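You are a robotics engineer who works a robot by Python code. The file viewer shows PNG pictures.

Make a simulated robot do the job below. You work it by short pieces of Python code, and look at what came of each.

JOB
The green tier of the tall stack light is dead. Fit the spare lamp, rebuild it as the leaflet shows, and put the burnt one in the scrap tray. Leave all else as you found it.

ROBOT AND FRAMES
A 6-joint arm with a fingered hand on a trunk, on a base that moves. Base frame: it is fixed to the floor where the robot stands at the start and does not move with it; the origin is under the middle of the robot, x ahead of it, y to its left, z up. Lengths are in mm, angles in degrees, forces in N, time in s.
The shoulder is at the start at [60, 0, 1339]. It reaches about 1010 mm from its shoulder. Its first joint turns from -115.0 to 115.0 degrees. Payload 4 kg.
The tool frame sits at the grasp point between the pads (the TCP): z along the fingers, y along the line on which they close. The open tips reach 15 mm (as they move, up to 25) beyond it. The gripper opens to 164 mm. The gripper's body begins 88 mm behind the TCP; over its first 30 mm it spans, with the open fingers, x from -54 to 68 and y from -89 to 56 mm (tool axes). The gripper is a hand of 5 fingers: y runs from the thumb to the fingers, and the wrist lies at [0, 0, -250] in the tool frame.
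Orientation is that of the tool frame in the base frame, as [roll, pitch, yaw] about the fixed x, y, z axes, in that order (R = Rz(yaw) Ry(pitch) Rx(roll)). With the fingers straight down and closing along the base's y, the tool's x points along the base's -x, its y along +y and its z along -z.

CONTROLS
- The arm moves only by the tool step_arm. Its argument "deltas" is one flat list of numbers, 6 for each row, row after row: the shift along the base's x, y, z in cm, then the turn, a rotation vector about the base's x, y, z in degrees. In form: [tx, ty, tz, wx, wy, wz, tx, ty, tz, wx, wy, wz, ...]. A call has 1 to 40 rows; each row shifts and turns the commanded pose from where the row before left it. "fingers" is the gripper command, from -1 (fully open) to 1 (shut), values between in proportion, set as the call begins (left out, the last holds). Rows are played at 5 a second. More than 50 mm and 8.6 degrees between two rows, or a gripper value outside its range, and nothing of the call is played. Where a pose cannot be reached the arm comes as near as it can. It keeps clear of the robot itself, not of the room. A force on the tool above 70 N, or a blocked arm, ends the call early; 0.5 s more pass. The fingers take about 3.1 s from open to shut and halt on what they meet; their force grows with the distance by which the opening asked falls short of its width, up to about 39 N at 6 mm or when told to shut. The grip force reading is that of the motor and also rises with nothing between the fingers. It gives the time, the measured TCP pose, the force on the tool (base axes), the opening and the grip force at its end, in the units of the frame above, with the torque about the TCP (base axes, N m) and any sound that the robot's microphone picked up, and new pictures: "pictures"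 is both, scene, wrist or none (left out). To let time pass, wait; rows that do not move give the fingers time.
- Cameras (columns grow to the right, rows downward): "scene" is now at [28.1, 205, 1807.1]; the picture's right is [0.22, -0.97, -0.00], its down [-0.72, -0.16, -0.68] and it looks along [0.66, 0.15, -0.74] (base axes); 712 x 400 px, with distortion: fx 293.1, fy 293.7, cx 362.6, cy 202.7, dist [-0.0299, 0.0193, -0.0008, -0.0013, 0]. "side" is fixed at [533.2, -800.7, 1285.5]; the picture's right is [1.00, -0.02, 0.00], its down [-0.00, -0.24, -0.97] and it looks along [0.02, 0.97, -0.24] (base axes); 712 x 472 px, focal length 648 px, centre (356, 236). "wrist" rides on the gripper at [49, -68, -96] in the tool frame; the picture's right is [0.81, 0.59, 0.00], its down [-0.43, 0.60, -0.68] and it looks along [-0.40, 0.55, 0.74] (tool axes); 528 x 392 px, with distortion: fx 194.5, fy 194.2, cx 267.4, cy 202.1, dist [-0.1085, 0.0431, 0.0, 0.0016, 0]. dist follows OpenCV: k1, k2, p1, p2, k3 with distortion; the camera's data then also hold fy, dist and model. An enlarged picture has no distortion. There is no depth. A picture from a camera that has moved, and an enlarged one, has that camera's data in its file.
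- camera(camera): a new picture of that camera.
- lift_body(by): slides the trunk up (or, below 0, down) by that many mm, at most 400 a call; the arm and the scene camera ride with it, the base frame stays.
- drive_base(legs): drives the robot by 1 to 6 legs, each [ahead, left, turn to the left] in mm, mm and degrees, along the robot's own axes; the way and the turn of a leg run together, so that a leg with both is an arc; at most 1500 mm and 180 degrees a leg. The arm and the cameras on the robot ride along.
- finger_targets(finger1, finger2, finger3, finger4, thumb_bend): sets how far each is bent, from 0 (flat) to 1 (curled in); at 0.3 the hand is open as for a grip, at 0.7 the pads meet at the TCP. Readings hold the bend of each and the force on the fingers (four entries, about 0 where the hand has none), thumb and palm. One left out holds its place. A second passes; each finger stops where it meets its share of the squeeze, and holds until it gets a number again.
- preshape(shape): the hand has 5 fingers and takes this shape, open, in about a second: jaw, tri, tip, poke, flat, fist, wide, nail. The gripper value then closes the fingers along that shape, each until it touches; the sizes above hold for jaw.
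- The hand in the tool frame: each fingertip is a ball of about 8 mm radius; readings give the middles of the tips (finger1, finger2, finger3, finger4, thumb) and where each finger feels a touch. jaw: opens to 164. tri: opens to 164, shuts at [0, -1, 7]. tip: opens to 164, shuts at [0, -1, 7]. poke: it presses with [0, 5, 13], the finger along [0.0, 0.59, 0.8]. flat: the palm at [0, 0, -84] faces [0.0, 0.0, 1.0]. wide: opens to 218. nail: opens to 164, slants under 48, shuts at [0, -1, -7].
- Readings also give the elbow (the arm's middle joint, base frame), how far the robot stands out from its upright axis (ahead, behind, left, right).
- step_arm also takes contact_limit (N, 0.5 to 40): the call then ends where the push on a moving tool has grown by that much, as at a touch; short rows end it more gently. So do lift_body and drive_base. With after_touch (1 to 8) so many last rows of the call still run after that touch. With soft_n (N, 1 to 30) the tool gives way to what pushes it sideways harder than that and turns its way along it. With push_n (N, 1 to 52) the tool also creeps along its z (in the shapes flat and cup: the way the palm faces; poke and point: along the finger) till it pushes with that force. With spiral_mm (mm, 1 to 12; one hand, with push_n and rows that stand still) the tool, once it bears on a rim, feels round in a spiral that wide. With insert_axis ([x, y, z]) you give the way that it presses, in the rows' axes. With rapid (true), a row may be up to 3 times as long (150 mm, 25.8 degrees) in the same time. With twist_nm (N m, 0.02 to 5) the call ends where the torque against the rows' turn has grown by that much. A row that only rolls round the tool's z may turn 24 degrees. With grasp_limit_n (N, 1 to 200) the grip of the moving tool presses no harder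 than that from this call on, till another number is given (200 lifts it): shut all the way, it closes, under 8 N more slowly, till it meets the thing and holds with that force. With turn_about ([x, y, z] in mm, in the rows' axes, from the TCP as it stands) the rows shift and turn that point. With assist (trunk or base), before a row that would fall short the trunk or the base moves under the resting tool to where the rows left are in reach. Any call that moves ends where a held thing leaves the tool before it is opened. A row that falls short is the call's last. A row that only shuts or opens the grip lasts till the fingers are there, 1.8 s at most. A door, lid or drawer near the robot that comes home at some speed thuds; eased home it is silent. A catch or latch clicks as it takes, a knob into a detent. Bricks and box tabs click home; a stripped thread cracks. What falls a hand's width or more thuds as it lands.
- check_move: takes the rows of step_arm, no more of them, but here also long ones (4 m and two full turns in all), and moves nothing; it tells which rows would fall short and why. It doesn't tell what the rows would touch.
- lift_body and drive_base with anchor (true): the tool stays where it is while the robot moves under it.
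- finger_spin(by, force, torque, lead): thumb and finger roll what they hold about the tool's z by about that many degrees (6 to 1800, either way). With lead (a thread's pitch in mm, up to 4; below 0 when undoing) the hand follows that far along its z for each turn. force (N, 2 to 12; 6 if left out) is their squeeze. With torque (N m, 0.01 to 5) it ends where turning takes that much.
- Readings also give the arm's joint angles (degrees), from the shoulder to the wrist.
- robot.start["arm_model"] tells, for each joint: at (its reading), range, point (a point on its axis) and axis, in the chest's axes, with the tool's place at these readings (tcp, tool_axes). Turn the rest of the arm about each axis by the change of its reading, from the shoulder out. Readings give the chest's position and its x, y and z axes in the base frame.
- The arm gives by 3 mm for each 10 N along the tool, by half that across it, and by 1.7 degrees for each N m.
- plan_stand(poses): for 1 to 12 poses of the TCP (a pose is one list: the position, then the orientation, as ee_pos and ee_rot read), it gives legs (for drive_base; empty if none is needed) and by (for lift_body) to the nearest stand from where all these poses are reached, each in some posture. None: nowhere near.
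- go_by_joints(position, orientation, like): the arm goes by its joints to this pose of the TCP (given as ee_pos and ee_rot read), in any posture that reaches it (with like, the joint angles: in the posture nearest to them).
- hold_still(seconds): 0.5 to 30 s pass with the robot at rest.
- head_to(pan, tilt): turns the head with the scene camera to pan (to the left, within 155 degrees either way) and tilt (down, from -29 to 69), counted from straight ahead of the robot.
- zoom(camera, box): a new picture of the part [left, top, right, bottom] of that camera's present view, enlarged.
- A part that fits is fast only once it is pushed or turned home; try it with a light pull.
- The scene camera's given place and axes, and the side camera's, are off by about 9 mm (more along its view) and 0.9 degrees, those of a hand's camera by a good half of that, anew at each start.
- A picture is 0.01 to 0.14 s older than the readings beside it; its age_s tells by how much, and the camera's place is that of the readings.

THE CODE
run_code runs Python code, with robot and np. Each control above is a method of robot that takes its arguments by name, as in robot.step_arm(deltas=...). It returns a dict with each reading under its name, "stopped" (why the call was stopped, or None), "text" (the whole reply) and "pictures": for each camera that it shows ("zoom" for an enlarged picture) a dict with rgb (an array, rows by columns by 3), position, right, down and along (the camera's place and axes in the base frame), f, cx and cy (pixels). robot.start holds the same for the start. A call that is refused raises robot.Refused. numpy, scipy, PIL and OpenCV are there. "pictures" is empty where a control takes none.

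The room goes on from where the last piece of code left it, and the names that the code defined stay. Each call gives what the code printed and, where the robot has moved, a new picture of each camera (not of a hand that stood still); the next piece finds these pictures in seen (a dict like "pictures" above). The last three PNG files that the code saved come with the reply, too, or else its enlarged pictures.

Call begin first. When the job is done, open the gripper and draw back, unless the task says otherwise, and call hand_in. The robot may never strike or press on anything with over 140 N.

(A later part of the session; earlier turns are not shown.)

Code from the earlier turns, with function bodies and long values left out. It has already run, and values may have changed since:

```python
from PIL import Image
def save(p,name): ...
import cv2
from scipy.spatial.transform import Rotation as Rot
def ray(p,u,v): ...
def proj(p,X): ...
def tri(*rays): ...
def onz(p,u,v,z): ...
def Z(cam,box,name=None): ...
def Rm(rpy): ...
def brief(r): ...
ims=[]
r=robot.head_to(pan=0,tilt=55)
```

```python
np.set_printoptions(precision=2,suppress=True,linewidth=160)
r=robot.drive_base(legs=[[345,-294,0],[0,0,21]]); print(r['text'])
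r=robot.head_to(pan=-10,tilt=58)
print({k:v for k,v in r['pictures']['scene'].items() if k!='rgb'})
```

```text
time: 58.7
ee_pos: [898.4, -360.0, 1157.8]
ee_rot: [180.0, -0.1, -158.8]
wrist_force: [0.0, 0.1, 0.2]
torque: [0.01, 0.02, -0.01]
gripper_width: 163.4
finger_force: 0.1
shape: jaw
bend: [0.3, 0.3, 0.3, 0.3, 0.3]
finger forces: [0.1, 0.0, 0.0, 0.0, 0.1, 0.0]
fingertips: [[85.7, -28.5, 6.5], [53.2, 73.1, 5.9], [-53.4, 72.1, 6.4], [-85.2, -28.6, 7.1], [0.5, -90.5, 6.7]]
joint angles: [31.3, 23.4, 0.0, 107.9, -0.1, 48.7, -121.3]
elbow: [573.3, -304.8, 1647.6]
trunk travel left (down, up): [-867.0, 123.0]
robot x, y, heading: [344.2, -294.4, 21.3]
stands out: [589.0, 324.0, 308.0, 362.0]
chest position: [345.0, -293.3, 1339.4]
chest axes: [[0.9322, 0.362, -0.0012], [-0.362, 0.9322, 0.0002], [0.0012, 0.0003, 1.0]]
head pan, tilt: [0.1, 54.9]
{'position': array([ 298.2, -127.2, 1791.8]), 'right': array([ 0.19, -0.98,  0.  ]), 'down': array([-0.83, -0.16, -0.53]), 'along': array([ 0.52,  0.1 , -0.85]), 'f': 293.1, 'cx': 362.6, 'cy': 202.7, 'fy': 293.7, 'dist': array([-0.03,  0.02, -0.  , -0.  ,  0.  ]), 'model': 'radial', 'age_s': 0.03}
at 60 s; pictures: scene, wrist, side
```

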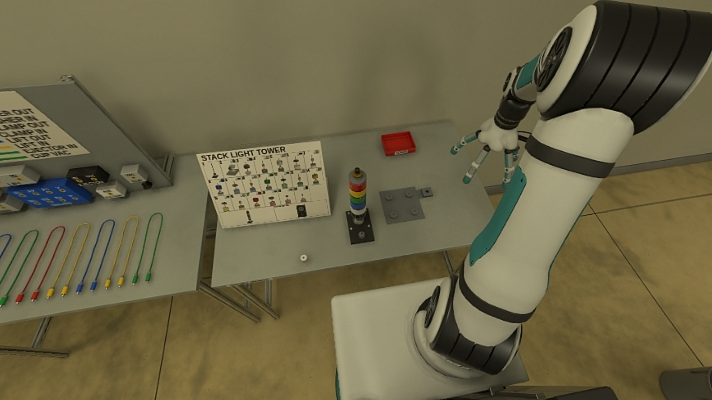

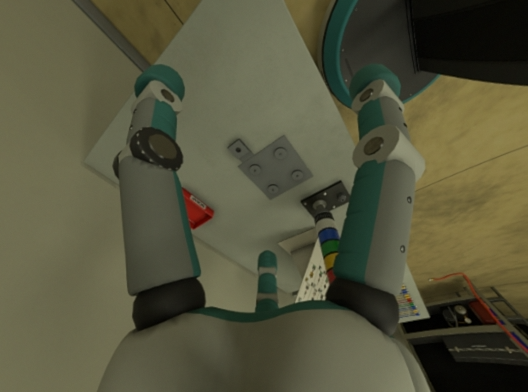

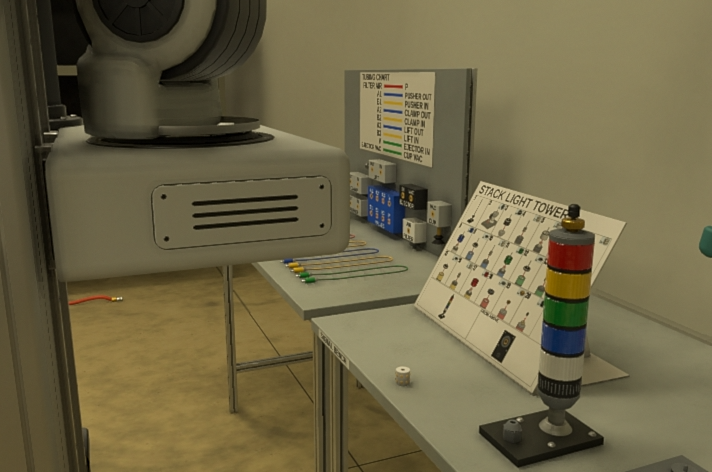

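```python
HEAD=21.2
nA=np.array([np.cos(np.radians(HEAD)),np.sin(np.radians(HEAD)),0]); nL=np.array([-nA[1],nA[0],0]); nZ=np.array([0,0,1.])
def AL(a,l,z): return a*nA+l*nL+z*nZ
def toAL(p): p=np.array(p,float); return np.array([p@nA,p@nL,p[2]])
def Rdown(yaw=0):  # yaw relative to bench heading
    return Rm([180,0,180+HEAD+yaw])
S={}
def upd(r):
    S['r']=r; S['p']=np.array(r['ee_pos'],float); S['R']=Rm(r['ee_rot']); return r
def still(s=0.5): return upd(robot.hold_still(seconds=s))
def rows_to(p,R,p0=None,R0=None,step=30,astep=7):
    p0=S['p'] if p0 is None else p0; R0=S['R'] if R0 is None else R0
    dp=np.array(p,float)-p0; w=(R*R0.inv()).as_rotvec(degrees=True)
    n=int(max(1,np.ceil(np.linalg.norm(dp)/step),np.ceil(np.linalg.norm(w)/astep)))
    return [list(dp/n/10)+list(w/n)]*n
def play(rows,**kw):
    r=None
    for i in range(0,len(rows),40):
        r=upd(robot.step_arm(deltas=[float(x) for row in rows[i:i+40] for x in row],**kw))
        if r['stopped']: print('STOPPED:',r['stopped']); break
    return r
def goto(p,R=None,step=30,astep=7,fix=0,**kw):
    R=S['R'] if R is None else R
    r=play(rows_to(p,R,step=step,astep=astep),**kw)
    for i in range(fix):
        if r['stopped']: break
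        if np.linalg.norm(S['p']-p)<0.25 and (R*S['R'].inv()).magnitude()<np.radians(0.15): break
        r=play(rows_to(p,R)+[[0]*6])
    return r
def check(p,R,p0=None,R0=None):
    rows=rows_to(p,R,p0,R0,step=100,astep=20)
    return robot.check_move(deltas=[float(x) for row in rows for x in row])['text']
def ZP(cam,X,half=30,name=None,ref=None):
    ref=robot.camera(camera=cam)['pictures'][cam] if ref is None else ref
    u,v=proj(ref,X); H,W=ref['rgb'].shape[:2]; hw=half*W/H
    u=min(max(u,hw),W-hw); v=min(max(v,half),H-half)
    return Z(cam,[u-hw,v-half,u+hw,v+half],name)
r=still(); print(brief(r))
r=goto(S['p']+[0,0,70]); print(brief(r))
r=goto(np.array([822,-2,1200.]),Rdown(0),fix=2); print(brief(r)); print(r['text'])
for i in range(3): print(brief(still()))
p=ZP('wrist',[822,-2,1110],45,'z1.png'); print(p['rgb'].shape,p['f'])
```

```text
t=60.3 pos=[ 898.3 -360.4 1157.9] rot=[ 180.    -0.1 -158.8] F=[ 0.  -0.3 -0.3] T=[-0.02 -0.01 -0.03] w=163.4 ff=0.1 fF=[0.0, 0.1, 0.0, 0.0, 0.0, 0.1] stop=None
t=61.4 pos=[ 897.8 -359.3 1230. ] rot=[ 180.     0.  -158.8] F=[-0.3  0.1  0.5] T=[ 0.   -0.01  0.02] w=163.4 ff=0.0 fF=[0.0, 0.0, 0.0, 0.0, 0.0, 0.0] stop=None
t=66.3 pos=[ 821.9   -1.  1201.7] rot=[ 180.    -0.1 -158.8] F=[-0.1  0.   0.2] T=[ 0.03 -0.01 -0.02] w=163.4 ff=0.1 fF=[0.0, 0.0, 0.0, 0.2, 0.1, 0.0] stop=None
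time: 66.3
ee_pos: [821.9, -1.0, 1201.7]
ee_rot: [180.0, -0.1, -158.8]
wrist_force: [-0.1, 0.0, 0.2]
torque: [0.03, -0.01, -0.02]
gripper_width: 163.4
finger_force: 0.1
shape: jaw
bend: [0.3, 0.3, 0.3, 0.3, 0.3]
finger forces: [0.0, 0.0, 0.0, 0.2, 0.1, 0.0]
fingertips: [[84.7, -28.4, 6.9], [53.2, 73.1, 5.9], [-53.4, 72.1, 6.4], [-85.2, -28.6, 7.1], [0.5, -90.5, 6.7]]
joint angles: [-11.4, 18.8, 0.0, 107.6, 0.0, 53.7, -78.6]
elbow: [527.6, -190.6, 1659.9]
joints allow a turn about the tool's z of: [250.0, -90.0]
trunk travel left (down, up): [-867.0, 123.0]
robot x, y, heading: [344.2, -294.4, 21.3]
stands out: [647.0, 324.0, 308.0, 310.0]
chest position: [344.8, -291.5, 1339.0]
chest axes: [[0.9325, 0.3613, -0.0013], [-0.3613, 0.9325, -0.0012], [0.0008, 0.0016, 1.0]]
head pan, tilt: [-10.0, 58.0]
t=66.8 pos=[ 821.9   -1.  1201.7] rot=[ 180.    -0.1 -158.8] F=[0.3 0.5 0. ] T=[-0.01 -0.02 -0.02] w=163.4 ff=0.2 fF=[0.0, 0.1, 0.0, 0.0, 0.0, 0.0] stop=None
t=67.3 pos=[ 821.9   -1.  1201.7] rot=[ 180.    -0.1 -158.8] F=[-1.1 -0.1 -0.6] T=[-0.02  0.02 -0.02] w=163.4 ff=0.0 fF=[0.0, 0.1, 0.0, 0.1, 0.0, 0.0] stop=None
t=67.8 pos=[ 821.9   -1.  1201.7] rot=[ 180.    -0.1 -158.8] F=[ 0.2  0.6 -0.4] T=[ 0.01 -0.01  0.02] w=163.4 ff=0.0 fF=[0.1, 0.0, 0.1, 0.0, 0.1, 0.0] stop=None
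(393, 528, 3) 804.7
at 68 s; pictures: scene, wrist, side, z1.png
```

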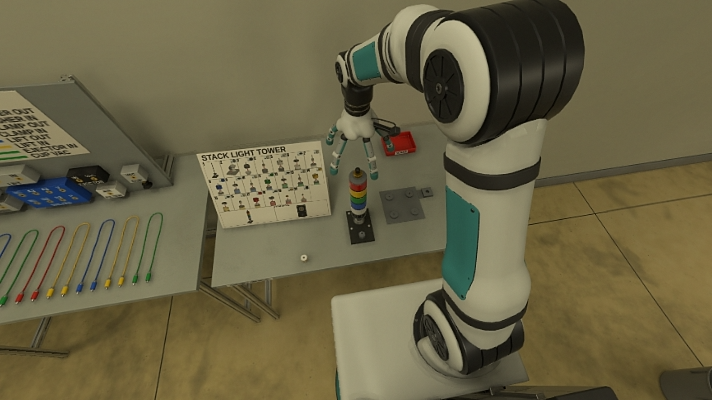

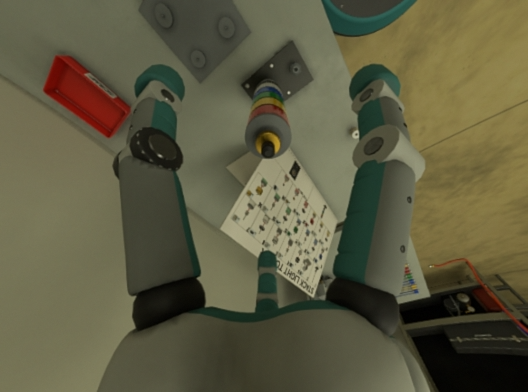

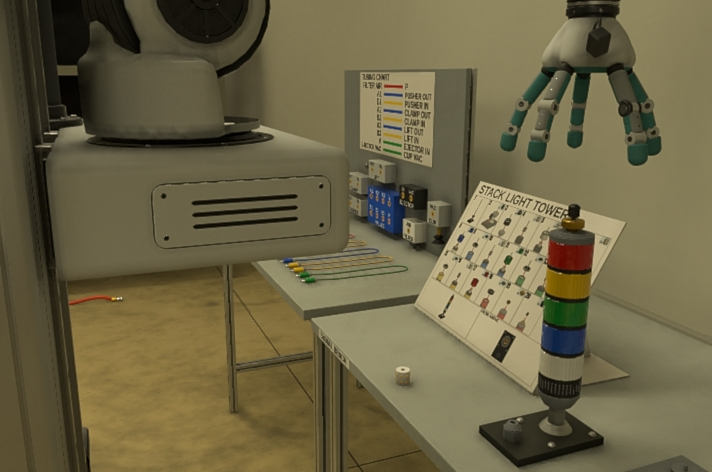

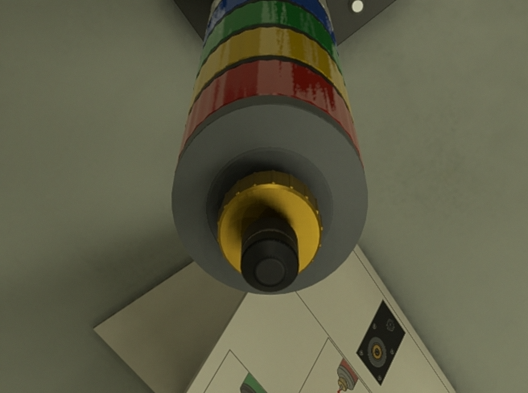

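```python
def track(ref,im,box):
    x0,y0,x1,y1=box
    g0=cv2.cvtColor(ref,cv2.COLOR_RGB2GRAY).astype(np.float32); g1=cv2.cvtColor(im,cv2.COLOR_RGB2GRAY).astype(np.float32)
    m=cv2.matchTemplate(g1,g0[y0:y1,x0:x1],cv2.TM_CCOEFF_NORMED); _,mx,_,(x,y)=cv2.minMaxLoc(m)
    def sub(a,b,c): 
        d=a-2*b+c; return 0 if d==0 else 0.5*(a-c)/d
    dx=sub(m[y,x-1],m[y,x],m[y,x+1]) if 0<x<m.shape[1]-1 else 0
    dy=sub(m[y-1,x],m[y,x],m[y+1,x]) if 0<y<m.shape[0]-1 else 0
    return np.array([x+dx-x0,y+dy-y0]),mx
box=[540,10,660,90]
ref=Z('side',box,'z1.png'); k=780/ref['f']
p0=S['p'].copy()
for d in [[0,0,0],[0,0,0],[0,0,-1],[0,0,-1],[0,0,-1],[0,0,-0.5],[0,0,1],[0,0,1],[1,0,0],[1,0,0],[-0.5,0,0],[-0.5,0,0],[-1,0,0],[0,-1,0],[0,-1,0],[0,0,-5],[0,0,5]]:
    r=play([[d[0]/10,d[1]/10,d[2]/10,0,0,0],[0]*6]); pa=S['p']-p0; still(0.6)
    t,m=track(ref['rgb'],Z('side',box)['rgb'],(220,80,480,300))
    print(d,pa,S['p']-p0,r['ee_rot'],'cam dx,dz',t*k*[1,-1],r['chest position'])
```

```text
[0, 0, 0] [0. 0. 0.] [0. 0. 0.] [180.0, -0.1, -158.8] cam dx,dz [ 0. -0.] [344.8, -291.5, 1339.0]
[0, 0, 0] [0. 0. 0.] [0. 0. 0.] [180.0, -0.1, -158.8] cam dx,dz [ 0. -0.] [344.8, -291.5, 1339.0]
[0, 0, -1] [-0.8 -1.3 -1. ] [-0.9 -1.2 -1. ] [180.0, -0.1, -158.8] cam dx,dz [ 0.26 -1.15] [344.8, -291.5, 1339.0]
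[0, 0, -1] [-1.1 -0.8 -2.2] [-1.2 -0.7 -2.3] [180.0, -0.1, -158.8] cam dx,dz [ 0.55 -2.23] [344.8, -291.5, 1339.0]
[0, 0, -1] [ 0.4 -2.6 -3.3] [ 0.3 -2.6 -3.2] [180.0, -0.1, -158.8] cam dx,dz [ 0.81 -3.38] [344.8, -291.5, 1339.0]
[0, 0, -0.5] [ 1.4 -0.6 -4.3] [ 1.4 -0.7 -4. ] [-179.9, -0.1, -158.8] cam dx,dz [ 1.46 -4.61] [344.9, -291.4, 1339.0]
[0, 0, 1] [-0.4 -2.5 -3.8] [-0.4 -2.5 -3.9] [180.0, -0.1, -158.8] cam dx,dz [ 1.97 -3.3 ] [344.8, -291.5, 1339.0]
[0, 0, 1] [ 1.3 -2.  -3.6] [ 1.3 -2.  -3.6] [180.0, -0.1, -158.8] cam dx,dz [ 1.8  -2.12] [344.8, -291.5, 1339.0]
[1, 0, 0] [ 1.6 -2.  -2.5] [ 1.6 -2.  -2.5] [180.0, -0.1, -158.8] cam dx,dz [ 2.96 -2.21] [344.8, -291.5, 1339.0]
[1, 0, 0] [ 3.1 -1.7 -2.4] [ 3.  -1.6 -2.4] [180.0, -0.1, -158.8] cam dx,dz [ 4.36 -2.17] [344.8, -291.5, 1339.0]
[-0.5, 0, 0] [ 2.1 -2.4 -1.9] [ 2.1 -2.4 -2. ] [-179.9, -0.1, -158.8] cam dx,dz [ 4.02 -1.55] [344.8, -291.5, 1339.0]
[-0.5, 0, 0] [ 2.4 -2.2 -2.4] [ 2.5 -2.2 -2.5] [-179.9, -0.1, -158.8] cam dx,dz [ 2.72 -1.57] [344.8, -291.5, 1339.0]
[-1, 0, 0] [ 1.4 -2.9 -1.4] [ 1.4 -2.9 -1.5] [180.0, -0.1, -158.8] cam dx,dz [ 2.09 -1.49] [344.8, -291.5, 1339.0]
[0, -1, 0] [ 1.8 -2.7 -1.4] [ 1.7 -2.7 -1.4] [180.0, -0.1, -158.8] cam dx,dz [ 2.46 -1.41] [344.8, -291.5, 1339.0]
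[0, -1, 0] [-0.2 -4.  -2.1] [-0.2 -3.9 -2.1] [180.0, -0.1, -158.8] cam dx,dz [ 3.51 -1.26] [344.8, -291.6, 1339.0]
[0, 0, -5] [ 0.8 -4.1 -7.2] [ 0.8 -4.2 -6.9] [-179.9, -0.2, -158.8] cam dx,dz [ 2.62 -7.35] [344.9, -291.4, 1339.0]
[0, 0, 5] [ 0.9 -3.7 -1.1] [ 0.9 -3.7 -1.4] [180.0, 0.0, -158.8] cam dx,dz [ 3.05 -1.15] [344.7, -291.6, 1339.0]
at 87 s; pictures: scene, wrist, side, z1.png
```

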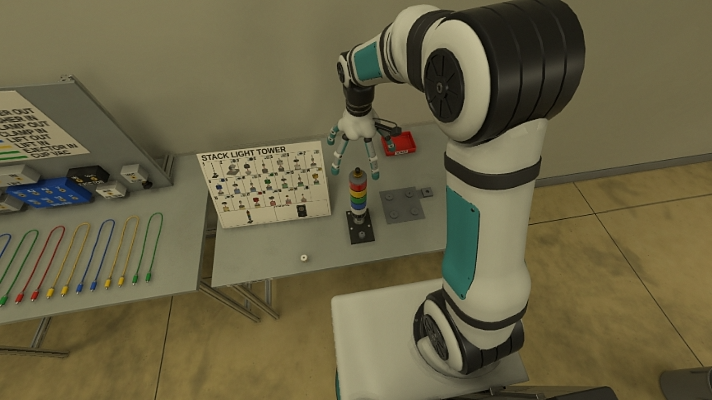

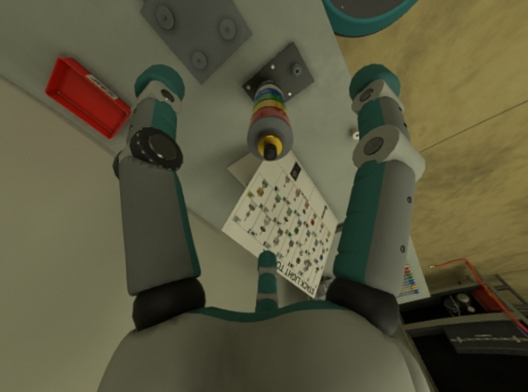

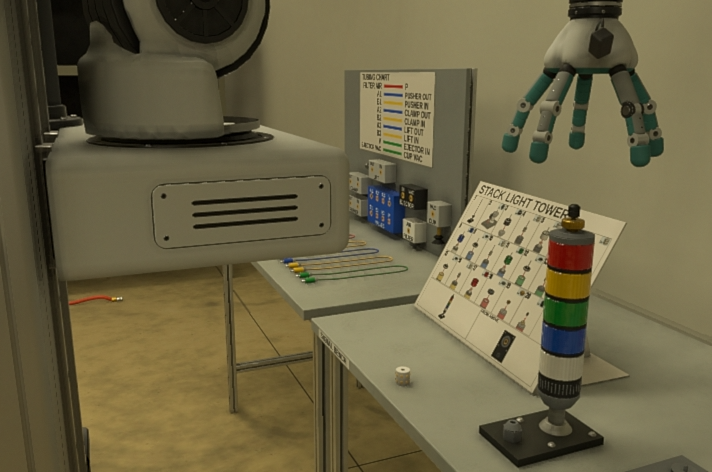

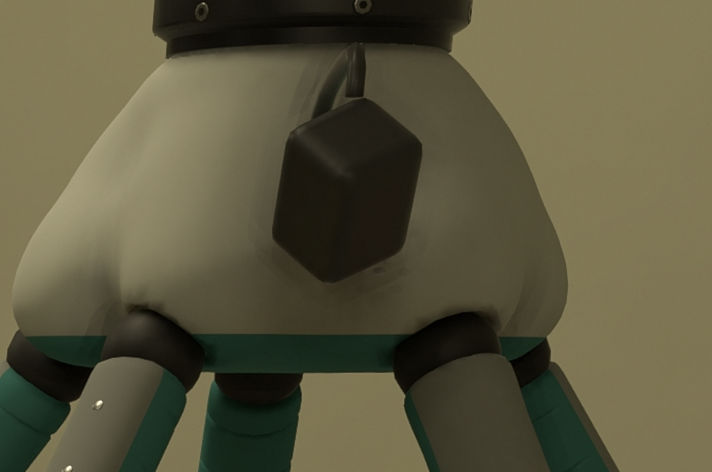

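```python
C={'p':S['p'].copy(),'R':Rdown(0)}
def sync(): C['p']=S['p'].copy(); C['R']=S['R']
def mv(p=None,R=None,d=None,step=30,astep=7,hold=1,**kw):
    """move commanded pose (tracked) to p,R"""
    if d is not None: p=C['p']+np.array(d,float)
    p=C['p'] if p is None else np.array(p,float); R=C['R'] if R is None else R
    rows=rows_to(p,R,C['p'],C['R'],step,astep)+[[0]*6]*hold
    r=play(rows,**kw)
    if r['stopped']: sync()
    else: C['p']=p.copy(); C['R']=R
    if 'fell short' in r['text'] or 'short' in r['text']: print(r['text'])
    return r
def err(): return f"e={S['p']-C['p']} er={(S['R']*C['R'].inv()).as_rotvec(degrees=True)}"
print(check(np.array([626,156,1200.]),Rdown(0)))
r=mv([626,156,1200],Rdown(0)); print(brief(r),err())
r=mv([626,156,890],Rdown(0)); print(brief(r),err()); print(r['joint angles'])
p=ZP('wrist',[626,156,824],30,'z1.png')
print(S['R'].inv().apply(p['position']-S['p']), S['R'].inv().apply(np.array([p['right'],p['down'],p['along']])))
```

```text
every row is in reach
fingertips at the last pose, as now bent (base frame): [[557.0, 99.0, 1192.0], [550.0, 205.0, 1193.0], [649.0, 243.0, 1193.0], [716.0, 160.0, 1193.0], [659.0, 72.0, 1192.0]]
t=89.6 pos=[ 626.4  157.6 1201. ] rot=[-179.9   -0.1 -158.8] F=[-0.2  0.3  0.1] T=[-0.02  0.01  0.01] w=163.4 ff=0.0 fF=[0.0, 0.0, 0.0, 0.0, 0.0, 0.1] stop=None e=[0.4 1.6 1. ] er=[-0.13  0.06  0.  ]
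t=92.4 pos=[624.5 155.6 889.4] rot=[-179.9   -0.1 -158.8] F=[ 0.1  0.4 -0.4] T=[ 0.02 -0.03 -0.02] w=163.4 ff=0.1 fF=[0.1, 0.1, 0.0, 0.1, 0.0, 0.0] stop=None e=[-1.5 -0.4 -0.6] er=[-0.13  0.06  0.  ]
[-40.9, 55.0, 0.0, 105.7, 0.2, 19.3, -49.3]
[ 49.26 -66.18 -97.  ] [[ 0.81  0.59 -0.  ]
 [-0.43  0.59 -0.68]
 [-0.4   0.55  0.74]]
at 92 s; pictures: scene, wrist, side, z1.png
```

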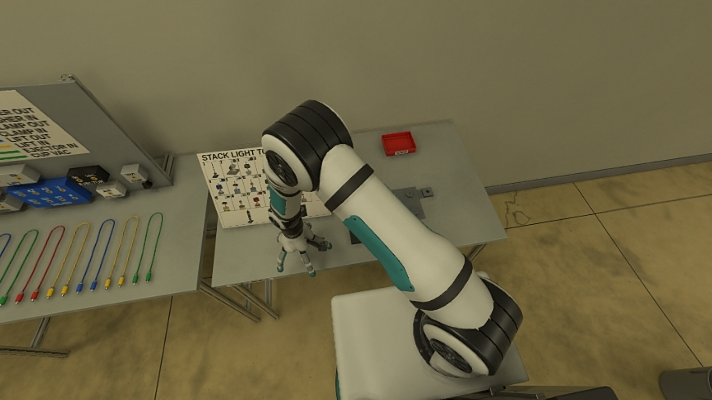

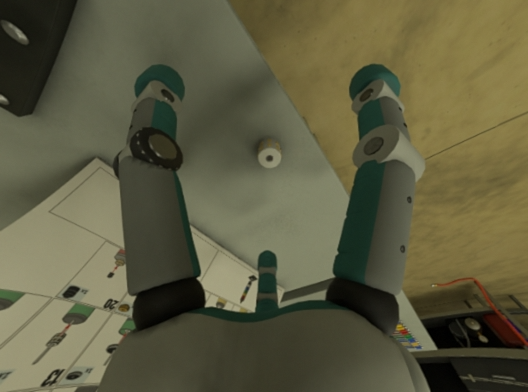

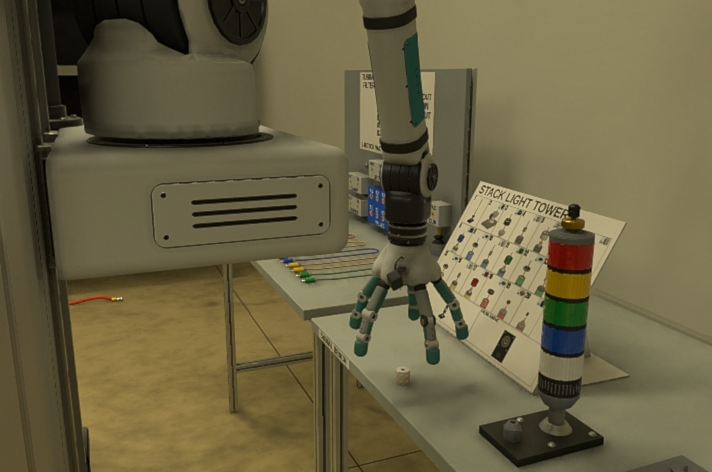

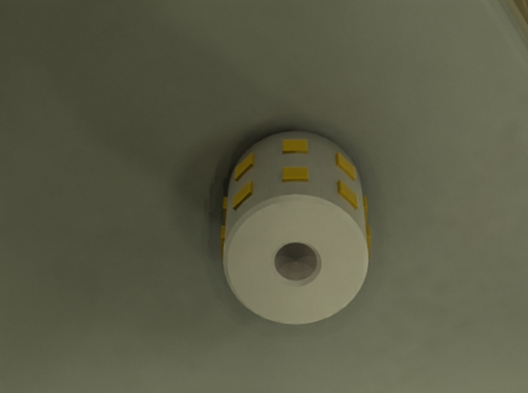

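```python
def find_hole(p,X,rad=3.5):
    g=cv2.GaussianBlur(cv2.cvtColor(p['rgb'],cv2.COLOR_RGB2GRAY).astype(np.float32),(0,0),1.2)
    dist=np.linalg.norm(np.array(X)-p['position']); rp=rad*p['f']/dist
    k=int(rp*2.6); yy,xx=np.mgrid[-k:k+1,-k:k+1]; rr=np.hypot(xx,yy)
    K=((rr>rp*1.35)&(rr<rp*2.2)).astype(np.float32); K/=K.sum(); I=(rr<rp*0.7).astype(np.float32); K-=I/I.sum()
    m=cv2.filter2D(g,-1,K); u0,v0=proj(p,X)
    Y,Xx=np.mgrid[:g.shape[0],:g.shape[1]]; m[np.hypot(Xx-u0,Y-v0)>rp*5]=-1e9
    v,u=np.unravel_index(m.argmax(),m.shape)
    ring=np.median(g[(np.hypot(Xx-u,Y-v)>rp*1.4)&(np.hypot(Xx-u,Y-v)<rp*2)]); inner=np.median(g[np.hypot(Xx-u,Y-v)<rp*.6])
    b=(g<(ring*0.55+inner*0.45)).astype(np.uint8); n,lab=cv2.connectedComponents(b); bb=lab==lab[v,u]
    ys,xs=np.nonzero(bb); return np.array([xs.mean(),ys.mean()]),np.sqrt(len(xs)/np.pi)*dist/p['f']
L0=np.array([626,156,824.]); data=[]; thumbs=[]
def shot(X):
    p=ZP('wrist',X,33); uv,rad=find_hole(p,X); data.append(dict(p=p,uv=uv,rad=rad,cp=C['p'].copy(),cR=C['R'],mp=S['p'].copy(),mR=S['R']))
    u,v=uv.astype(int); im=np.pad(p['rgb'],((100,100),(100,100),(0,0)))[v:v+200,u:u+200].copy(); cv2.drawMarker(im,(100,100),(255,0,0),0,10); thumbs.append(im)
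    print(uv,round(rad,2),C['R'].inv().apply(p['position']-C['p']),S['R'].inv().apply(p['position']-S['p']))
def Rt(yaw,tx=0,ty=0): return Rdown(yaw)*Rot.from_rotvec([tx,ty,0],degrees=True)
for yaw,z,tx,ty in [(0,890,0,0),(0,855,0,0),(-45,855,0,0),(-90,855,0,0),(-135,855,0,0),(-180,855,0,0),(-180,900,0,0),(-90,900,0,0),(0,900,0,0),(60,900,0,0),(60,855,0,0),(0,870,15,0),(0,870,-15,0),(0,870,0,15),(0,870,0,-15),(0,950,0,0)]:
    t=check(np.array([626,156,z]),Rt(yaw,tx,ty))
    if not t.startswith('every'): print(yaw,t); continue
    r=mv([626,156,z],Rt(yaw,tx,ty),hold=3)
    if r['stopped']: break
    shot(L0)
while len(thumbs)%6: thumbs.append(thumbs[0]*0)
Image.fromarray(np.vstack([np.hstack(thumbs[i:i+6]) for i in range(0,len(thumbs),6)])).save('z1.png')
```

```text
[292.83 255.7 ] 3.03 [ 50.51 -65.79 -96.7 ] [ 49.26 -66.01 -97.21]
[284.81 238.5 ] 2.77 [ 50.62 -68.   -96.8 ] [ 50.   -68.9  -96.29]
[296.22 217.34] 2.75 [ 50.63 -67.58 -95.3 ] [ 50.24 -68.19 -96.26]
[276.95 195.45] 2.75 [ 50.29 -69.09 -95.  ] [ 49.9  -71.05 -97.86]
[260.98 187.86] 2.84 [ 49.96 -69.36 -93.  ] [ 49.4  -69.13 -94.61]
[231.59 211.1 ] 2.9 [ 47.71 -68.8  -96.  ] [ 48.3  -68.1  -97.31]
[241.24 214.05] 3.19 [ 50.39 -69.91 -94.2 ] [ 49.66 -69.09 -95.74]
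[284.12 212.86] 3.15 [ 50.36 -67.35 -94.9 ] [ 51.23 -69.44 -96.12]
[285.86 251.6 ] 3.09 [ 50.3  -66.62 -95.5 ] [ 50.5  -66.33 -97.48]
[256.44 255.57] 3.09 [ 49.26 -67.43 -93.9 ] [ 48.56 -66.62 -96.17]
[261.31 250.32] 2.77 [ 49.82 -65.8  -95.1 ] [ 49.35 -67.21 -95.94]
[285.37 237.27] 2.97 [ 50.59 -66.91 -95.12] [ 50.04 -67.66 -96.65]
[281.89 249.45] 2.7 [ 48.19 -67.74 -94.76] [ 47.32 -67.89 -94.  ]
[288.75 239.72] 2.98 [ 50.16 -67.49 -95.57] [ 50.66 -67.12 -95.52]
[284.13 253.84] 2.66 [ 50.86 -65.74 -95.62] [ 51.47 -65.65 -96.42]
[281.77 257.77] 3.4 [ 50.74 -68.59 -96.  ] [ 49.51 -67.85 -95.92]
at 124 s; pictures: scene, wrist, side, z1.png
```

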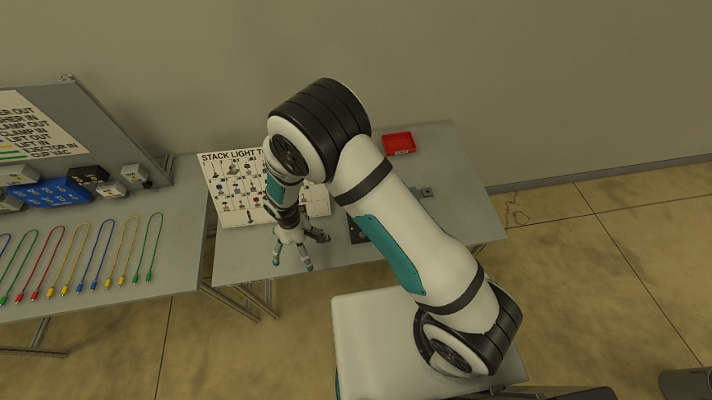

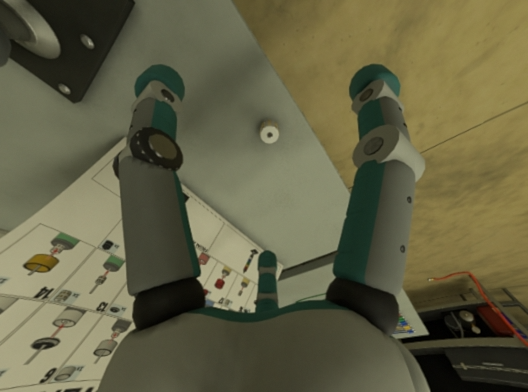

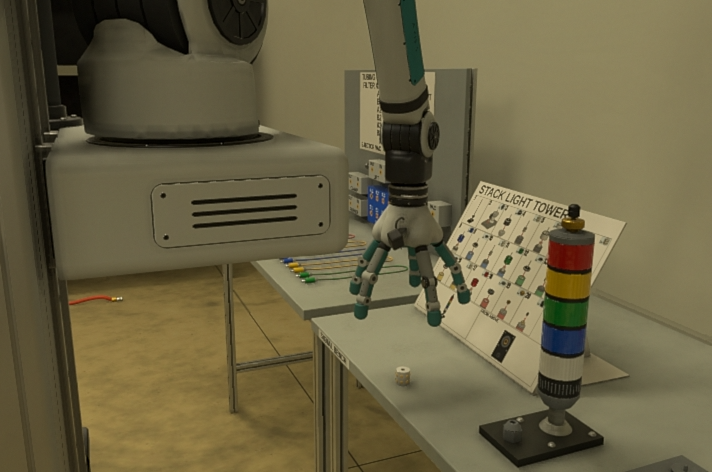

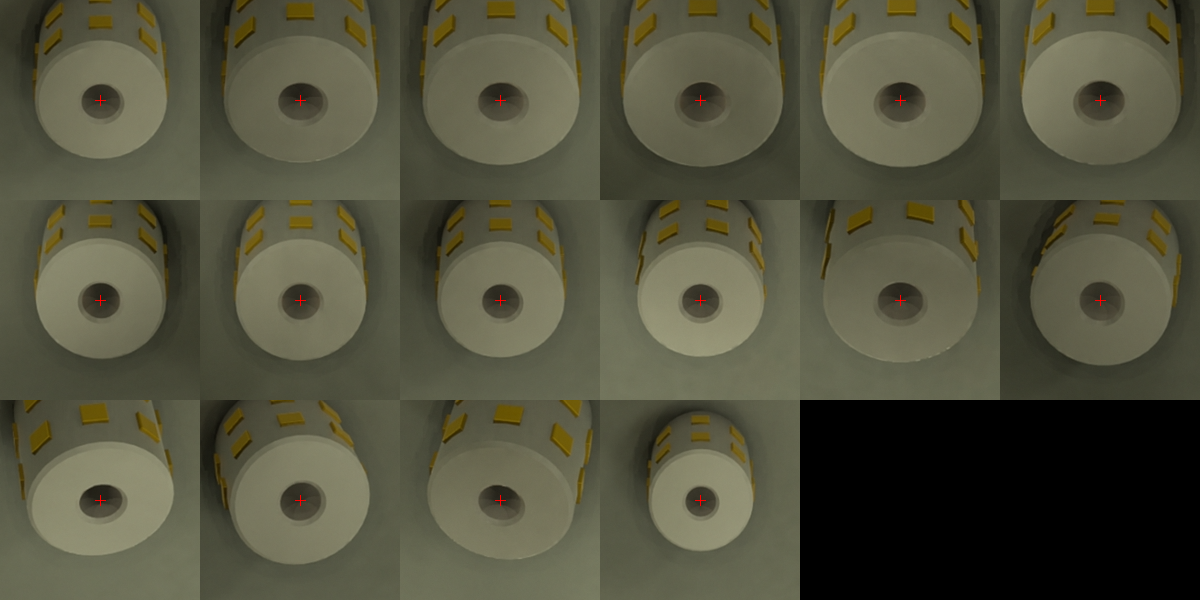

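```python
from scipy.optimize import least_squares
def camR(p):
    M=np.array([p['right'],p['down'],p['along']]).T; return Rot.from_matrix(M)
Rtc=Rot.from_quat(np.array([(d['mR'].inv()*camR(d['p'])).as_quat() for d in data])).mean()
ptc=np.mean([d['mR'].inv().apply(d['p']['position']-d['mp']) for d in data],0)
print(Rtc.as_matrix().T, ptc, np.std([(Rtc.inv()*d['mR'].inv()*camR(d['p'])).as_rotvec(degrees=True) for d in data],0))
def toolpose(d,w):
    Rc=camR(d['p'])*Rtc.inv(); pc=d['p']['position']-Rc.apply(ptc)
    return w[0]*d['cp']+w[1]*d['mp']+w[2]*pc, d['mR']
def res(x,w):
    out=[]
    for d in data:
        p,R=toolpose(d,w); Rc=R*Rtc*Rot.from_rotvec(x[6:9],degrees=True); o=p+R.apply(ptc+x[3:6])
        q=Rc.inv().apply(x[:3]-o); P=d['p']
        out+=list((np.array([q[0]/q[2],q[1]/q[2]])-(d['uv']-[P['cx'],P['cy']])/P['f'])*q[2])
    return np.array(out+list(x[3:6]/4*0.5)+list(x[6:9]/0.5*0.5))
for w in [(1,0,0),(0,1,0),(0,0,1),(0,.5,.5),(1/3,1/3,1/3),(.5,.25,.25)]:
    s_=least_squares(res,np.r_[L0,np.zeros(6)],args=(w,)); cov=np.linalg.inv(s_.jac.T@s_.jac)*np.mean(s_.fun[:-6]**2)
    print(w,'rms',np.sqrt(np.mean(s_.fun[:-6]**2)).round(2),s_.x,'sd',np.sqrt(np.diag(cov)))
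print(np.array([d['mp']-d['cp'] for d in data]))
```

```text
[[ 0.81  0.59 -0.  ]
 [-0.43  0.6  -0.68]
 [-0.4   0.55  0.74]] [ 49.71 -67.89 -96.22] [0.05 0.07 0.06]
(1, 0, 0) rms 0.47 [624.02 159.58 824.42   4.1   -4.8  -10.27   1.27  -0.14  -0.02] sd [0.14 0.15 1.25 1.51 1.87 1.47 0.37 0.33 0.36]
(0, 1, 0) rms 0.66 [624.12 159.44 825.04   3.4   -4.09  -8.7    1.13  -0.15  -0.01] sd [0.2  0.22 1.74 2.09 2.58 2.07 0.51 0.47 0.5 ]
(0, 0, 1) rms 0.59 [623.13 160.08 821.9    5.74  -5.42  -8.29   0.89  -0.33  -0.07] sd [0.18 0.19 1.56 1.88 2.32 1.82 0.45 0.41 0.44]
(0, 0.5, 0.5) rms 0.46 [623.63 159.76 823.47   4.57  -4.76  -8.51   1.01  -0.24  -0.04] sd [0.14 0.15 1.2  1.45 1.79 1.42 0.35 0.32 0.34]
(0.3333333333333333, 0.3333333333333333, 0.3333333333333333) rms 0.36 [623.76 159.7  823.79   4.41  -4.78  -9.09   1.09  -0.21  -0.03] sd [0.11 0.12 0.95 1.15 1.42 1.13 0.28 0.25 0.27]
(0.5, 0.25, 0.25) rms 0.35 [623.82 159.67 823.95   4.33  -4.78  -9.39   1.14  -0.19  -0.03] sd [0.11 0.11 0.93 1.12 1.38 1.09 0.27 0.25 0.27]
[[-1.4 -0.3 -0.6]
 [-1.   0.4  0.3]
 [ 0.2  0.3 -0.9]
 [ 1.8  0.3 -2.6]
 [ 0.2 -0.2 -0.9]
 [-1.   0.  -0.9]
 [ 0.4  0.4 -1. ]
 [ 2.2 -0.8 -1.1]
 [ 0.5 -0.4 -2.1]
 [ 0.5 -0.4 -1.9]
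 [-1.8 -0.2 -0.6]
 [ 0.1  0.2 -1.4]
 [-0.1 -0.5  0.7]
 [ 1.1 -0.2 -0.1]
 [ 1.   0.2 -0.5]
 [-0.7 -0.8  0.4]]
at 124 s; pictures: none, as the robot has not moved
```

```python
WT=(.5,.25,.25)
s_=least_squares(res,np.r_[L0,np.zeros(6)],args=(WT,)); CAL=s_.x.copy(); SPARE=CAL[:3].copy()
def fused(p=None,w=WT):
    if p is None: return (w[0]*C['p']+(1-w[0])*S['p']),S['R']
    return toolpose(dict(p=p,cp=C['p'],mp=S['p'],mR=S['R']),w)
def wc(p,w=WT):
    tp,R=fused(p,w); Rc=(R*Rtc*Rot.from_rotvec(CAL[6:9],degrees=True)).as_matrix()
    q=dict(p); q.update(position=tp+R.apply(ptc+CAL[3:6]),right=Rc[:,0],down=Rc[:,1],along=Rc[:,2],tp=tp,tR=R); return q
def WZ(X,half=33,name=None,w=WT):
    ref=wc(robot.camera(camera='wrist')['pictures']['wrist'],w)
    return wc(ZP('wrist',X,half,name,ref),w)
def circ(c,r,n=72,R=None):
    t=np.linspace(0,2*np.pi,n,endpoint=False); P=np.c_[r*np.cos(t),r*np.sin(t),0*t]
    return np.array(c)+(P if R is None else R.apply(P))
def draw(p,pts=(),circs=(),gain=1.0,sc=1):
    im=np.clip(p['rgb'].astype(float)*gain,0,255).astype(np.uint8)
    if sc!=1: im=cv2.resize(im,None,fx=sc,fy=sc,interpolation=cv2.INTER_CUBIC)
    f=lambda uv:(uv+0.5)*sc-0.5
    for X in pts:
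        u,v=f(proj(p,X)); cv2.drawMarker(im,(int(round(u)),int(round(v))),(255,0,255),0,9)
    for c,r in circs:
        for u,v in f(proj(p,circ(c,r,48))): cv2.circle(im,(int(round(u)),int(round(v))),1,(0,255,255),-1)
    return im
def mont(ims,n,name='z1.png'):
    ims=list(ims); h=max(i.shape[0] for i in ims); w=max(i.shape[1] for i in ims)
    ims=[np.pad(i,((0,h-i.shape[0]),(0,w-i.shape[1]),(0,0))) for i in ims]
    while len(ims)%n: ims.append(ims[0]*0)
    Image.fromarray(np.vstack([np.hstack(ims[i:i+n]) for i in range(0,len(ims),n)])).save(name)
r=mv([626,156,1200],Rdown(0)); r=mv([822,-2,1200]); 
TV=[]
for yaw in [60,0,-90,-180]:
    r=mv([822,-2,1160],Rdown(yaw),hold=3); print(err())
    TV.append(WZ([822,-2,1108],45))
mont([draw(p,[[822,-2,1122]],gain=1.6) for p in TV],2)
```

```text
e=[ 0.5 -0.7  0.2] er=[-0.05  0.31 -0.1 ]
e=[ 0.4  0.2 -0.3] er=[-0.13  0.06  0.1 ]
e=[-0.4  0.1  0.6] er=[-0.22  0.02 -0.  ]
e=[-0.4  0.6  0.3] er=[-0.29  0.21 -0.1 ]
at 141 s; pictures: scene, wrist, side, z1.png
```

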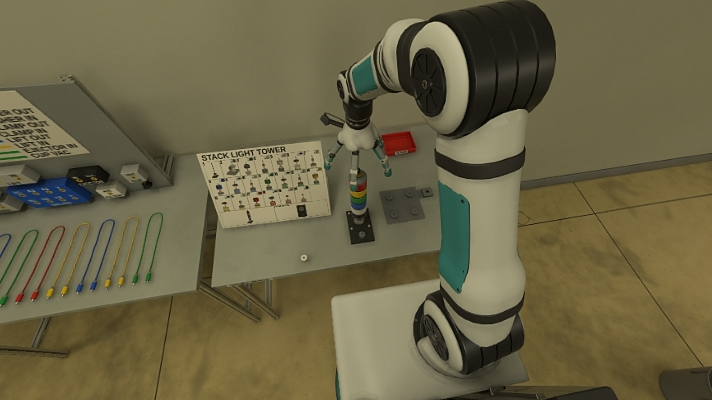

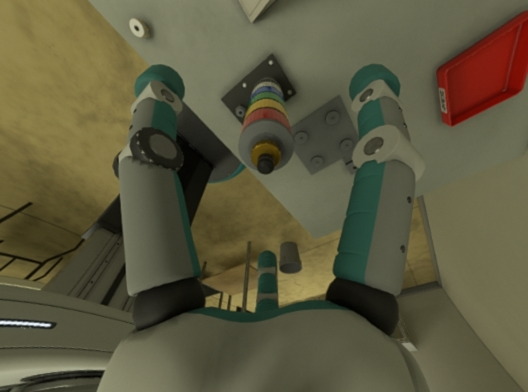

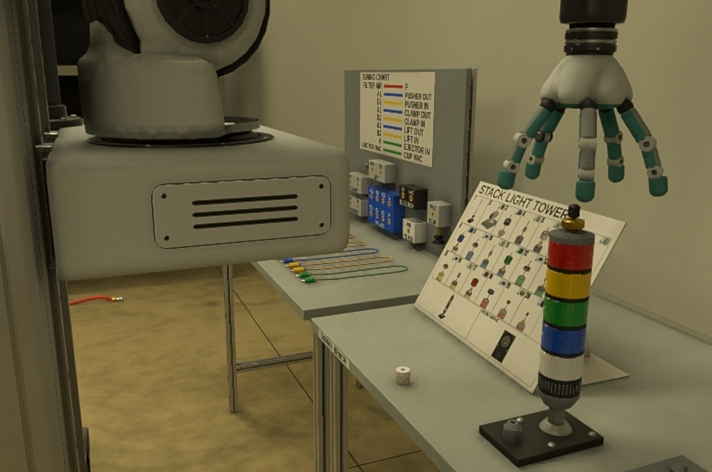

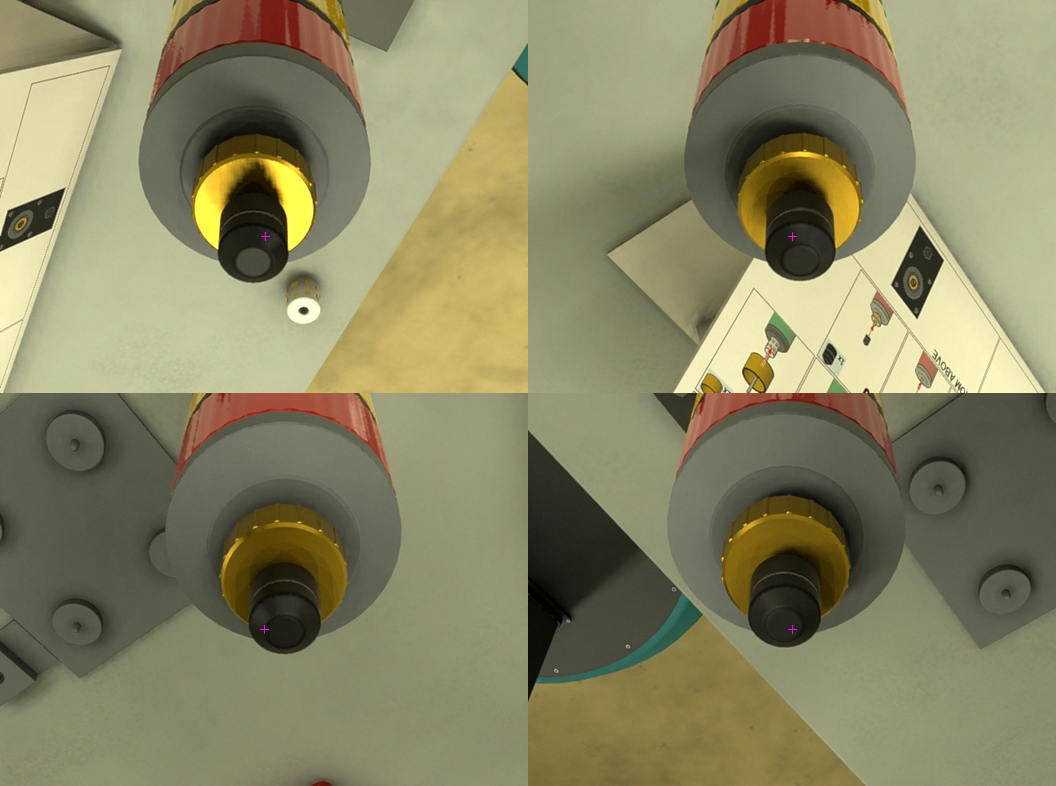

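```python
uv=[(253,261.5),(800-528,260),(285,631-393),(784-528,624-393)]
TIP,e=tri(*[ray(p,*q) for p,q in zip(TV,uv)]); print(TIP,e)
# side camera: fix its small pointing error with the tip and the spare lamp
a1=Z('side',[535,195,615,265]); a2=Z('side',[375,355,435,395])
print('side pred tip',proj(a1,TIP),'seen (351,63); lamp',proj(a2,SPARE),'seen (332,172)')
r=mv([822,-2,1200],Rdown(0))
s1=Z('side',[525,200,625,275],'z1.png'); s2=Z('side',[520,262,620,337],'z2.png'); s3=Z('side',[510,330,620,410],'z3.png')
```

```text
[ 821.3     2.11 1125.64] [0.2, 0.4, 0.4, 0.2]
side pred tip [322.71  59.6 ] seen (351,63); lamp [298.32 167.12] seen (332,172)
time: 143.2
ee_pos: [822.1, -3.3, 1176.2]
ee_rot: [-180.0, 0.7, -51.1]
wrist_force: [0.2, 0.7, -0.4]
torque: [-0.02, 0.0, 0.0]
gripper_width: 163.4
finger_force: 0.1
shape: jaw
bend: [0.3, 0.3, 0.3, 0.3, 0.3]
finger forces: [0.1, 0.1, 0.0, 0.1, 0.0, 0.0]
fingertips: [[84.7, -28.4, 6.9], [53.2, 73.1, 5.9], [-53.4, 72.1, 6.4], [-85.2, -28.6, 7.1], [0.5, -90.5, 6.7]]
joint angles: [-10.8, 21.0, 0.0, 108.4, 0.8, 50.6, 172.6]
elbow: [538.1, -186.1, 1652.7]
out of reach, approached as far as the arm can: row 11 (row 11: joint 6 at its end (1 is at the shoulder); short by 2.0 mm and 4.0 degrees)
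joints allow a turn about the tool's z of: [0.0, -340.0]
trunk travel left (down, up): [-867.0, 123.0]
robot x, y, heading: [344.2, -294.4, 21.3]
stands out: [663.0, 324.0, 308.0, 310.0]
chest position: [344.4, -291.4, 1338.7]
chest axes: [[0.9325, 0.3613, -0.0013], [-0.3613, 0.9325, -0.0011], [0.0008, 0.0015, 1.0]]
head pan, tilt: [-10.0, 58.0]
at 143 s; pictures: scene, wrist, side, z1.png, z2.png, z3.png
```

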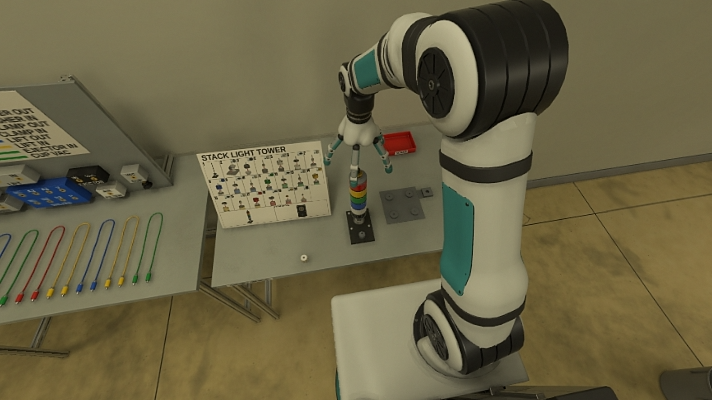

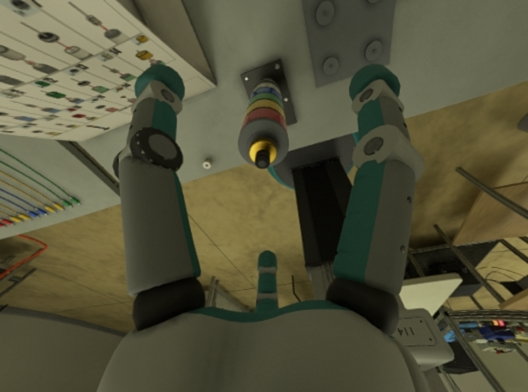

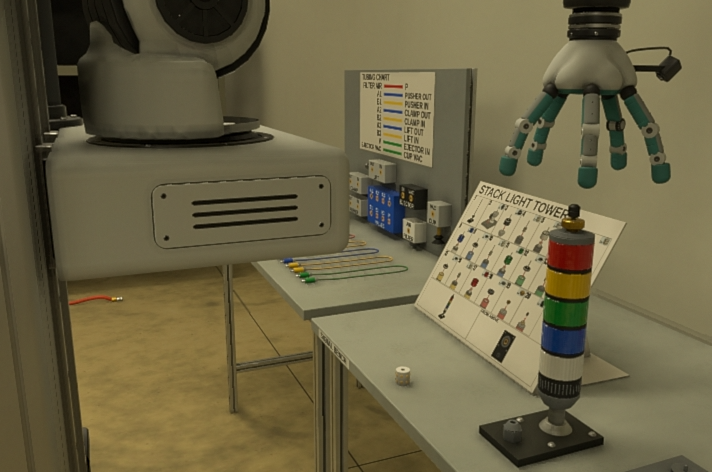

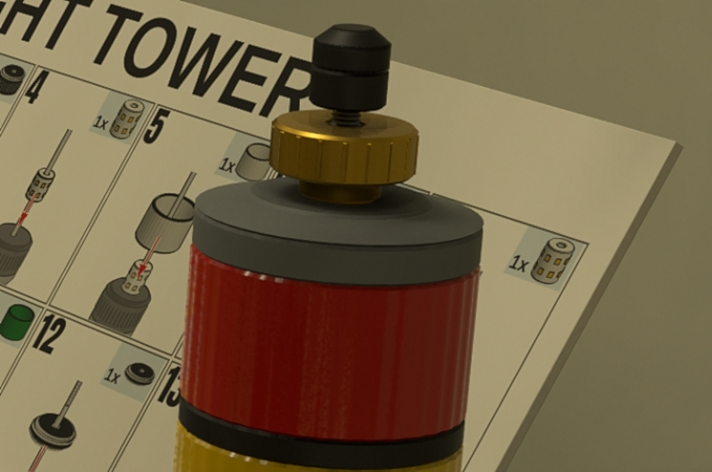

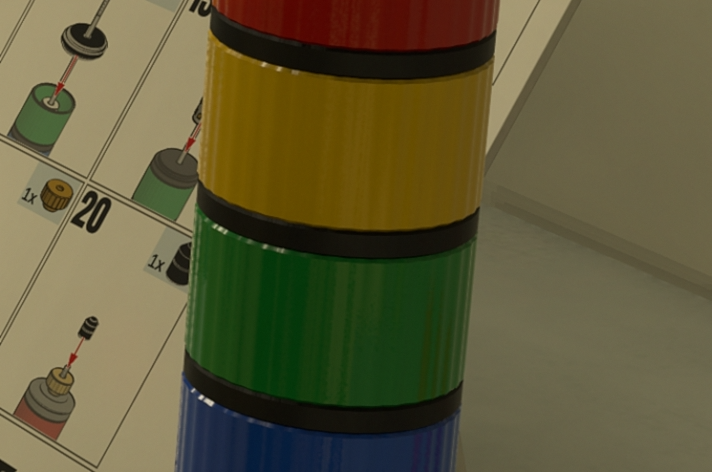

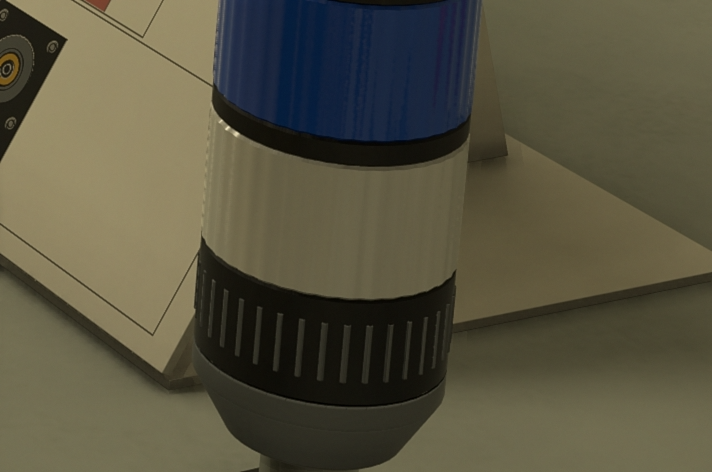

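```python
r=mv([821.3,2.1,1200],Rdown(-170)); r=mv(R=Rdown(-90)); r=mv(R=Rdown(0)); print(brief(r),err(),r['joint angles'])
def fixcam(p,x):
    q=dict(p); Rc=(camR(p)*Rot.from_rotvec(x[3:6],degrees=True)).as_matrix()
    q.update(position=p['position']+x[:3],right=Rc[:,0],down=Rc[:,1],along=Rc[:,2]); return q
SOBS=[(a1,TIP,(351,63)),(a2,SPARE,(332,172))]
def fit_side():
    f=lambda x:np.r_[np.concatenate([(proj(fixcam(p,x),X)-uv)*np.linalg.norm(X-p['position'])/p['f']/0.4 for p,X,uv in SOBS]),x[:3]/6,x[3:]/0.5]
    return least_squares(f,np.zeros(6)).x
SX=fit_side(); print(SX)
def sc(p): return fixcam(p,SX)
def oncyl(p,u,v,r,c=None):
    c=TIP if c is None else c
    o,d=ray(p,u,v); oc=(o-c)[:2]; A=d[:2]@d[:2]; B=oc@d[:2]; Cc=oc@oc-r*r
    D=B*B-A*Cc; t=(-B-np.sqrt(max(D,0)))/A; return o+t*d
def radius_at(p,u,v,c=None):
    c=TIP if c is None else c
    o,d=ray(p,u,v); n=np.cross(d,nZ); n/=np.linalg.norm(n); return (o-c)@n
S1,S2,S3=sc(s1),sc(s2),sc(s3)
for n,p,a,b,v in [('cap',S1,311,389,75),('nut',S1,271,417,148),('collar',S1,300,382,190),('lid',S1,193,482,228),('red',S1,185,472,340),('disc',S1,180,464,425),('yel',S2,204,487,135),('grn',S2,190,469,300),('blue',S3,215,476,50)]:
    print(n,radius_at(p,a,v-5).round(2),radius_at(p,b,v+5).round(2))
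for n,p,u,v,rr in [('cap shoulder',S1,351,46,7.5),('cap groove',S1,350,74,7.5),('cap bottom',S1,348,110,7.5),('nut top',S1,345,142,14),('nut bot',S1,343,185,14),('collar bot',S1,341,203,8),('lid rim top',S1,336,253,28),('lid bot',S1,335,285,28),('red bot',S1,322,440,28),('yel top',S1,320,467,28),('red bot',S2,352,49,28),('yel top',S2,350,77,28),('yel bot',S2,338,229,28),('grn top',S2,336,256,28),('grn bot',S2,324,404,28),('blue top',S2,322,430,28),('blue bot',S3,342,141,28),('white top',S3,340,166,28),('white bot',S3,328,297,28)]:
    print(n,oncyl(p,u,v,rr)[2].round(1))
```

```text
time: 143.6
ee_pos: [823.3, -4.7, 1175.5]
ee_rot: [-179.9, 1.1, -51.6]
wrist_force: [-0.3, -0.6, 0.5]
torque: [-0.02, -0.01, 0.02]
gripper_width: 163.4
finger_force: 0.0
shape: jaw
bend: [0.3, 0.3, 0.3, 0.3, 0.3]
finger forces: [0.0, 0.1, 0.0, 0.0, 0.1, 0.0]
fingertips: [[84.7, -28.4, 6.9], [53.2, 73.1, 5.9], [-53.4, 72.1, 6.4], [-85.2, -28.6, 7.1], [0.5, -90.5, 6.7]]
joint angles: [-10.5, 20.9, 0.0, 108.7, 1.4, 50.4, 172.3]
elbow: [536.6, -188.9, 1654.6]
out of reach, approached as far as the arm can: row 1 (row 1: joint 6 at its end (1 is at the shoulder); short by 1.0 mm and 6.0 degrees)
joints allow a turn about the tool's z of: [0.0, -340.0]
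trunk travel left (down, up): [-867.0, 123.0]
robot x, y, heading: [344.2, -294.4, 21.3]
stands out: [662.0, 324.0, 308.0, 310.0]
chest position: [344.5, -291.5, 1338.7]
chest axes: [[0.9325, 0.3613, -0.0013], [-0.3613, 0.9325, -0.0011], [0.0009, 0.0015, 1.0]]
head pan, tilt: [-10.0, 58.0]
t=149.6 pos=[ 823.6   -3.9 1175.6] rot=[179.9   1.4 118.6] F=[0.1 0.2 0.5] T=[0.   0.03 0.  ] w=163.4 ff=0.1 fF=[0.0, 0.1, 0.0, 0.1, 0.0, 0.0] stop=None e=[  2.3  -6.  -24.4] er=[ -0.42  -1.47 -82.59] [-11.6, 21.1, 0.0, 108.5, -1.6, 50.3, 5.3]
[-2.    1.75 -0.28 -0.   -0.16 -0.14]
cap -7.01 8.03
nut -13.57 14.56
collar -7.3 8.61
lid -27.56 28.2
red -27.46 28.3
disc -27.16 28.29
yel -27.12 28.49
grn -27.4 28.0
blue -27.84 28.11
cap shoulder 1123.3
cap groove 1117.6
cap bottom 1110.2
nut top 1105.0
nut bot 1096.3
collar bot 1091.2
lid rim top 1085.6
lid bot 1079.1
red bot 1047.2
yel top 1041.5
red bot 1047.3
yel top 1041.5
yel bot 1009.4
grn top 1003.7
grn bot 971.8
blue top 966.1
blue bot 933.4
white top 927.4
white bot 895.9
at 150 s; pictures: scene, wrist, side
```

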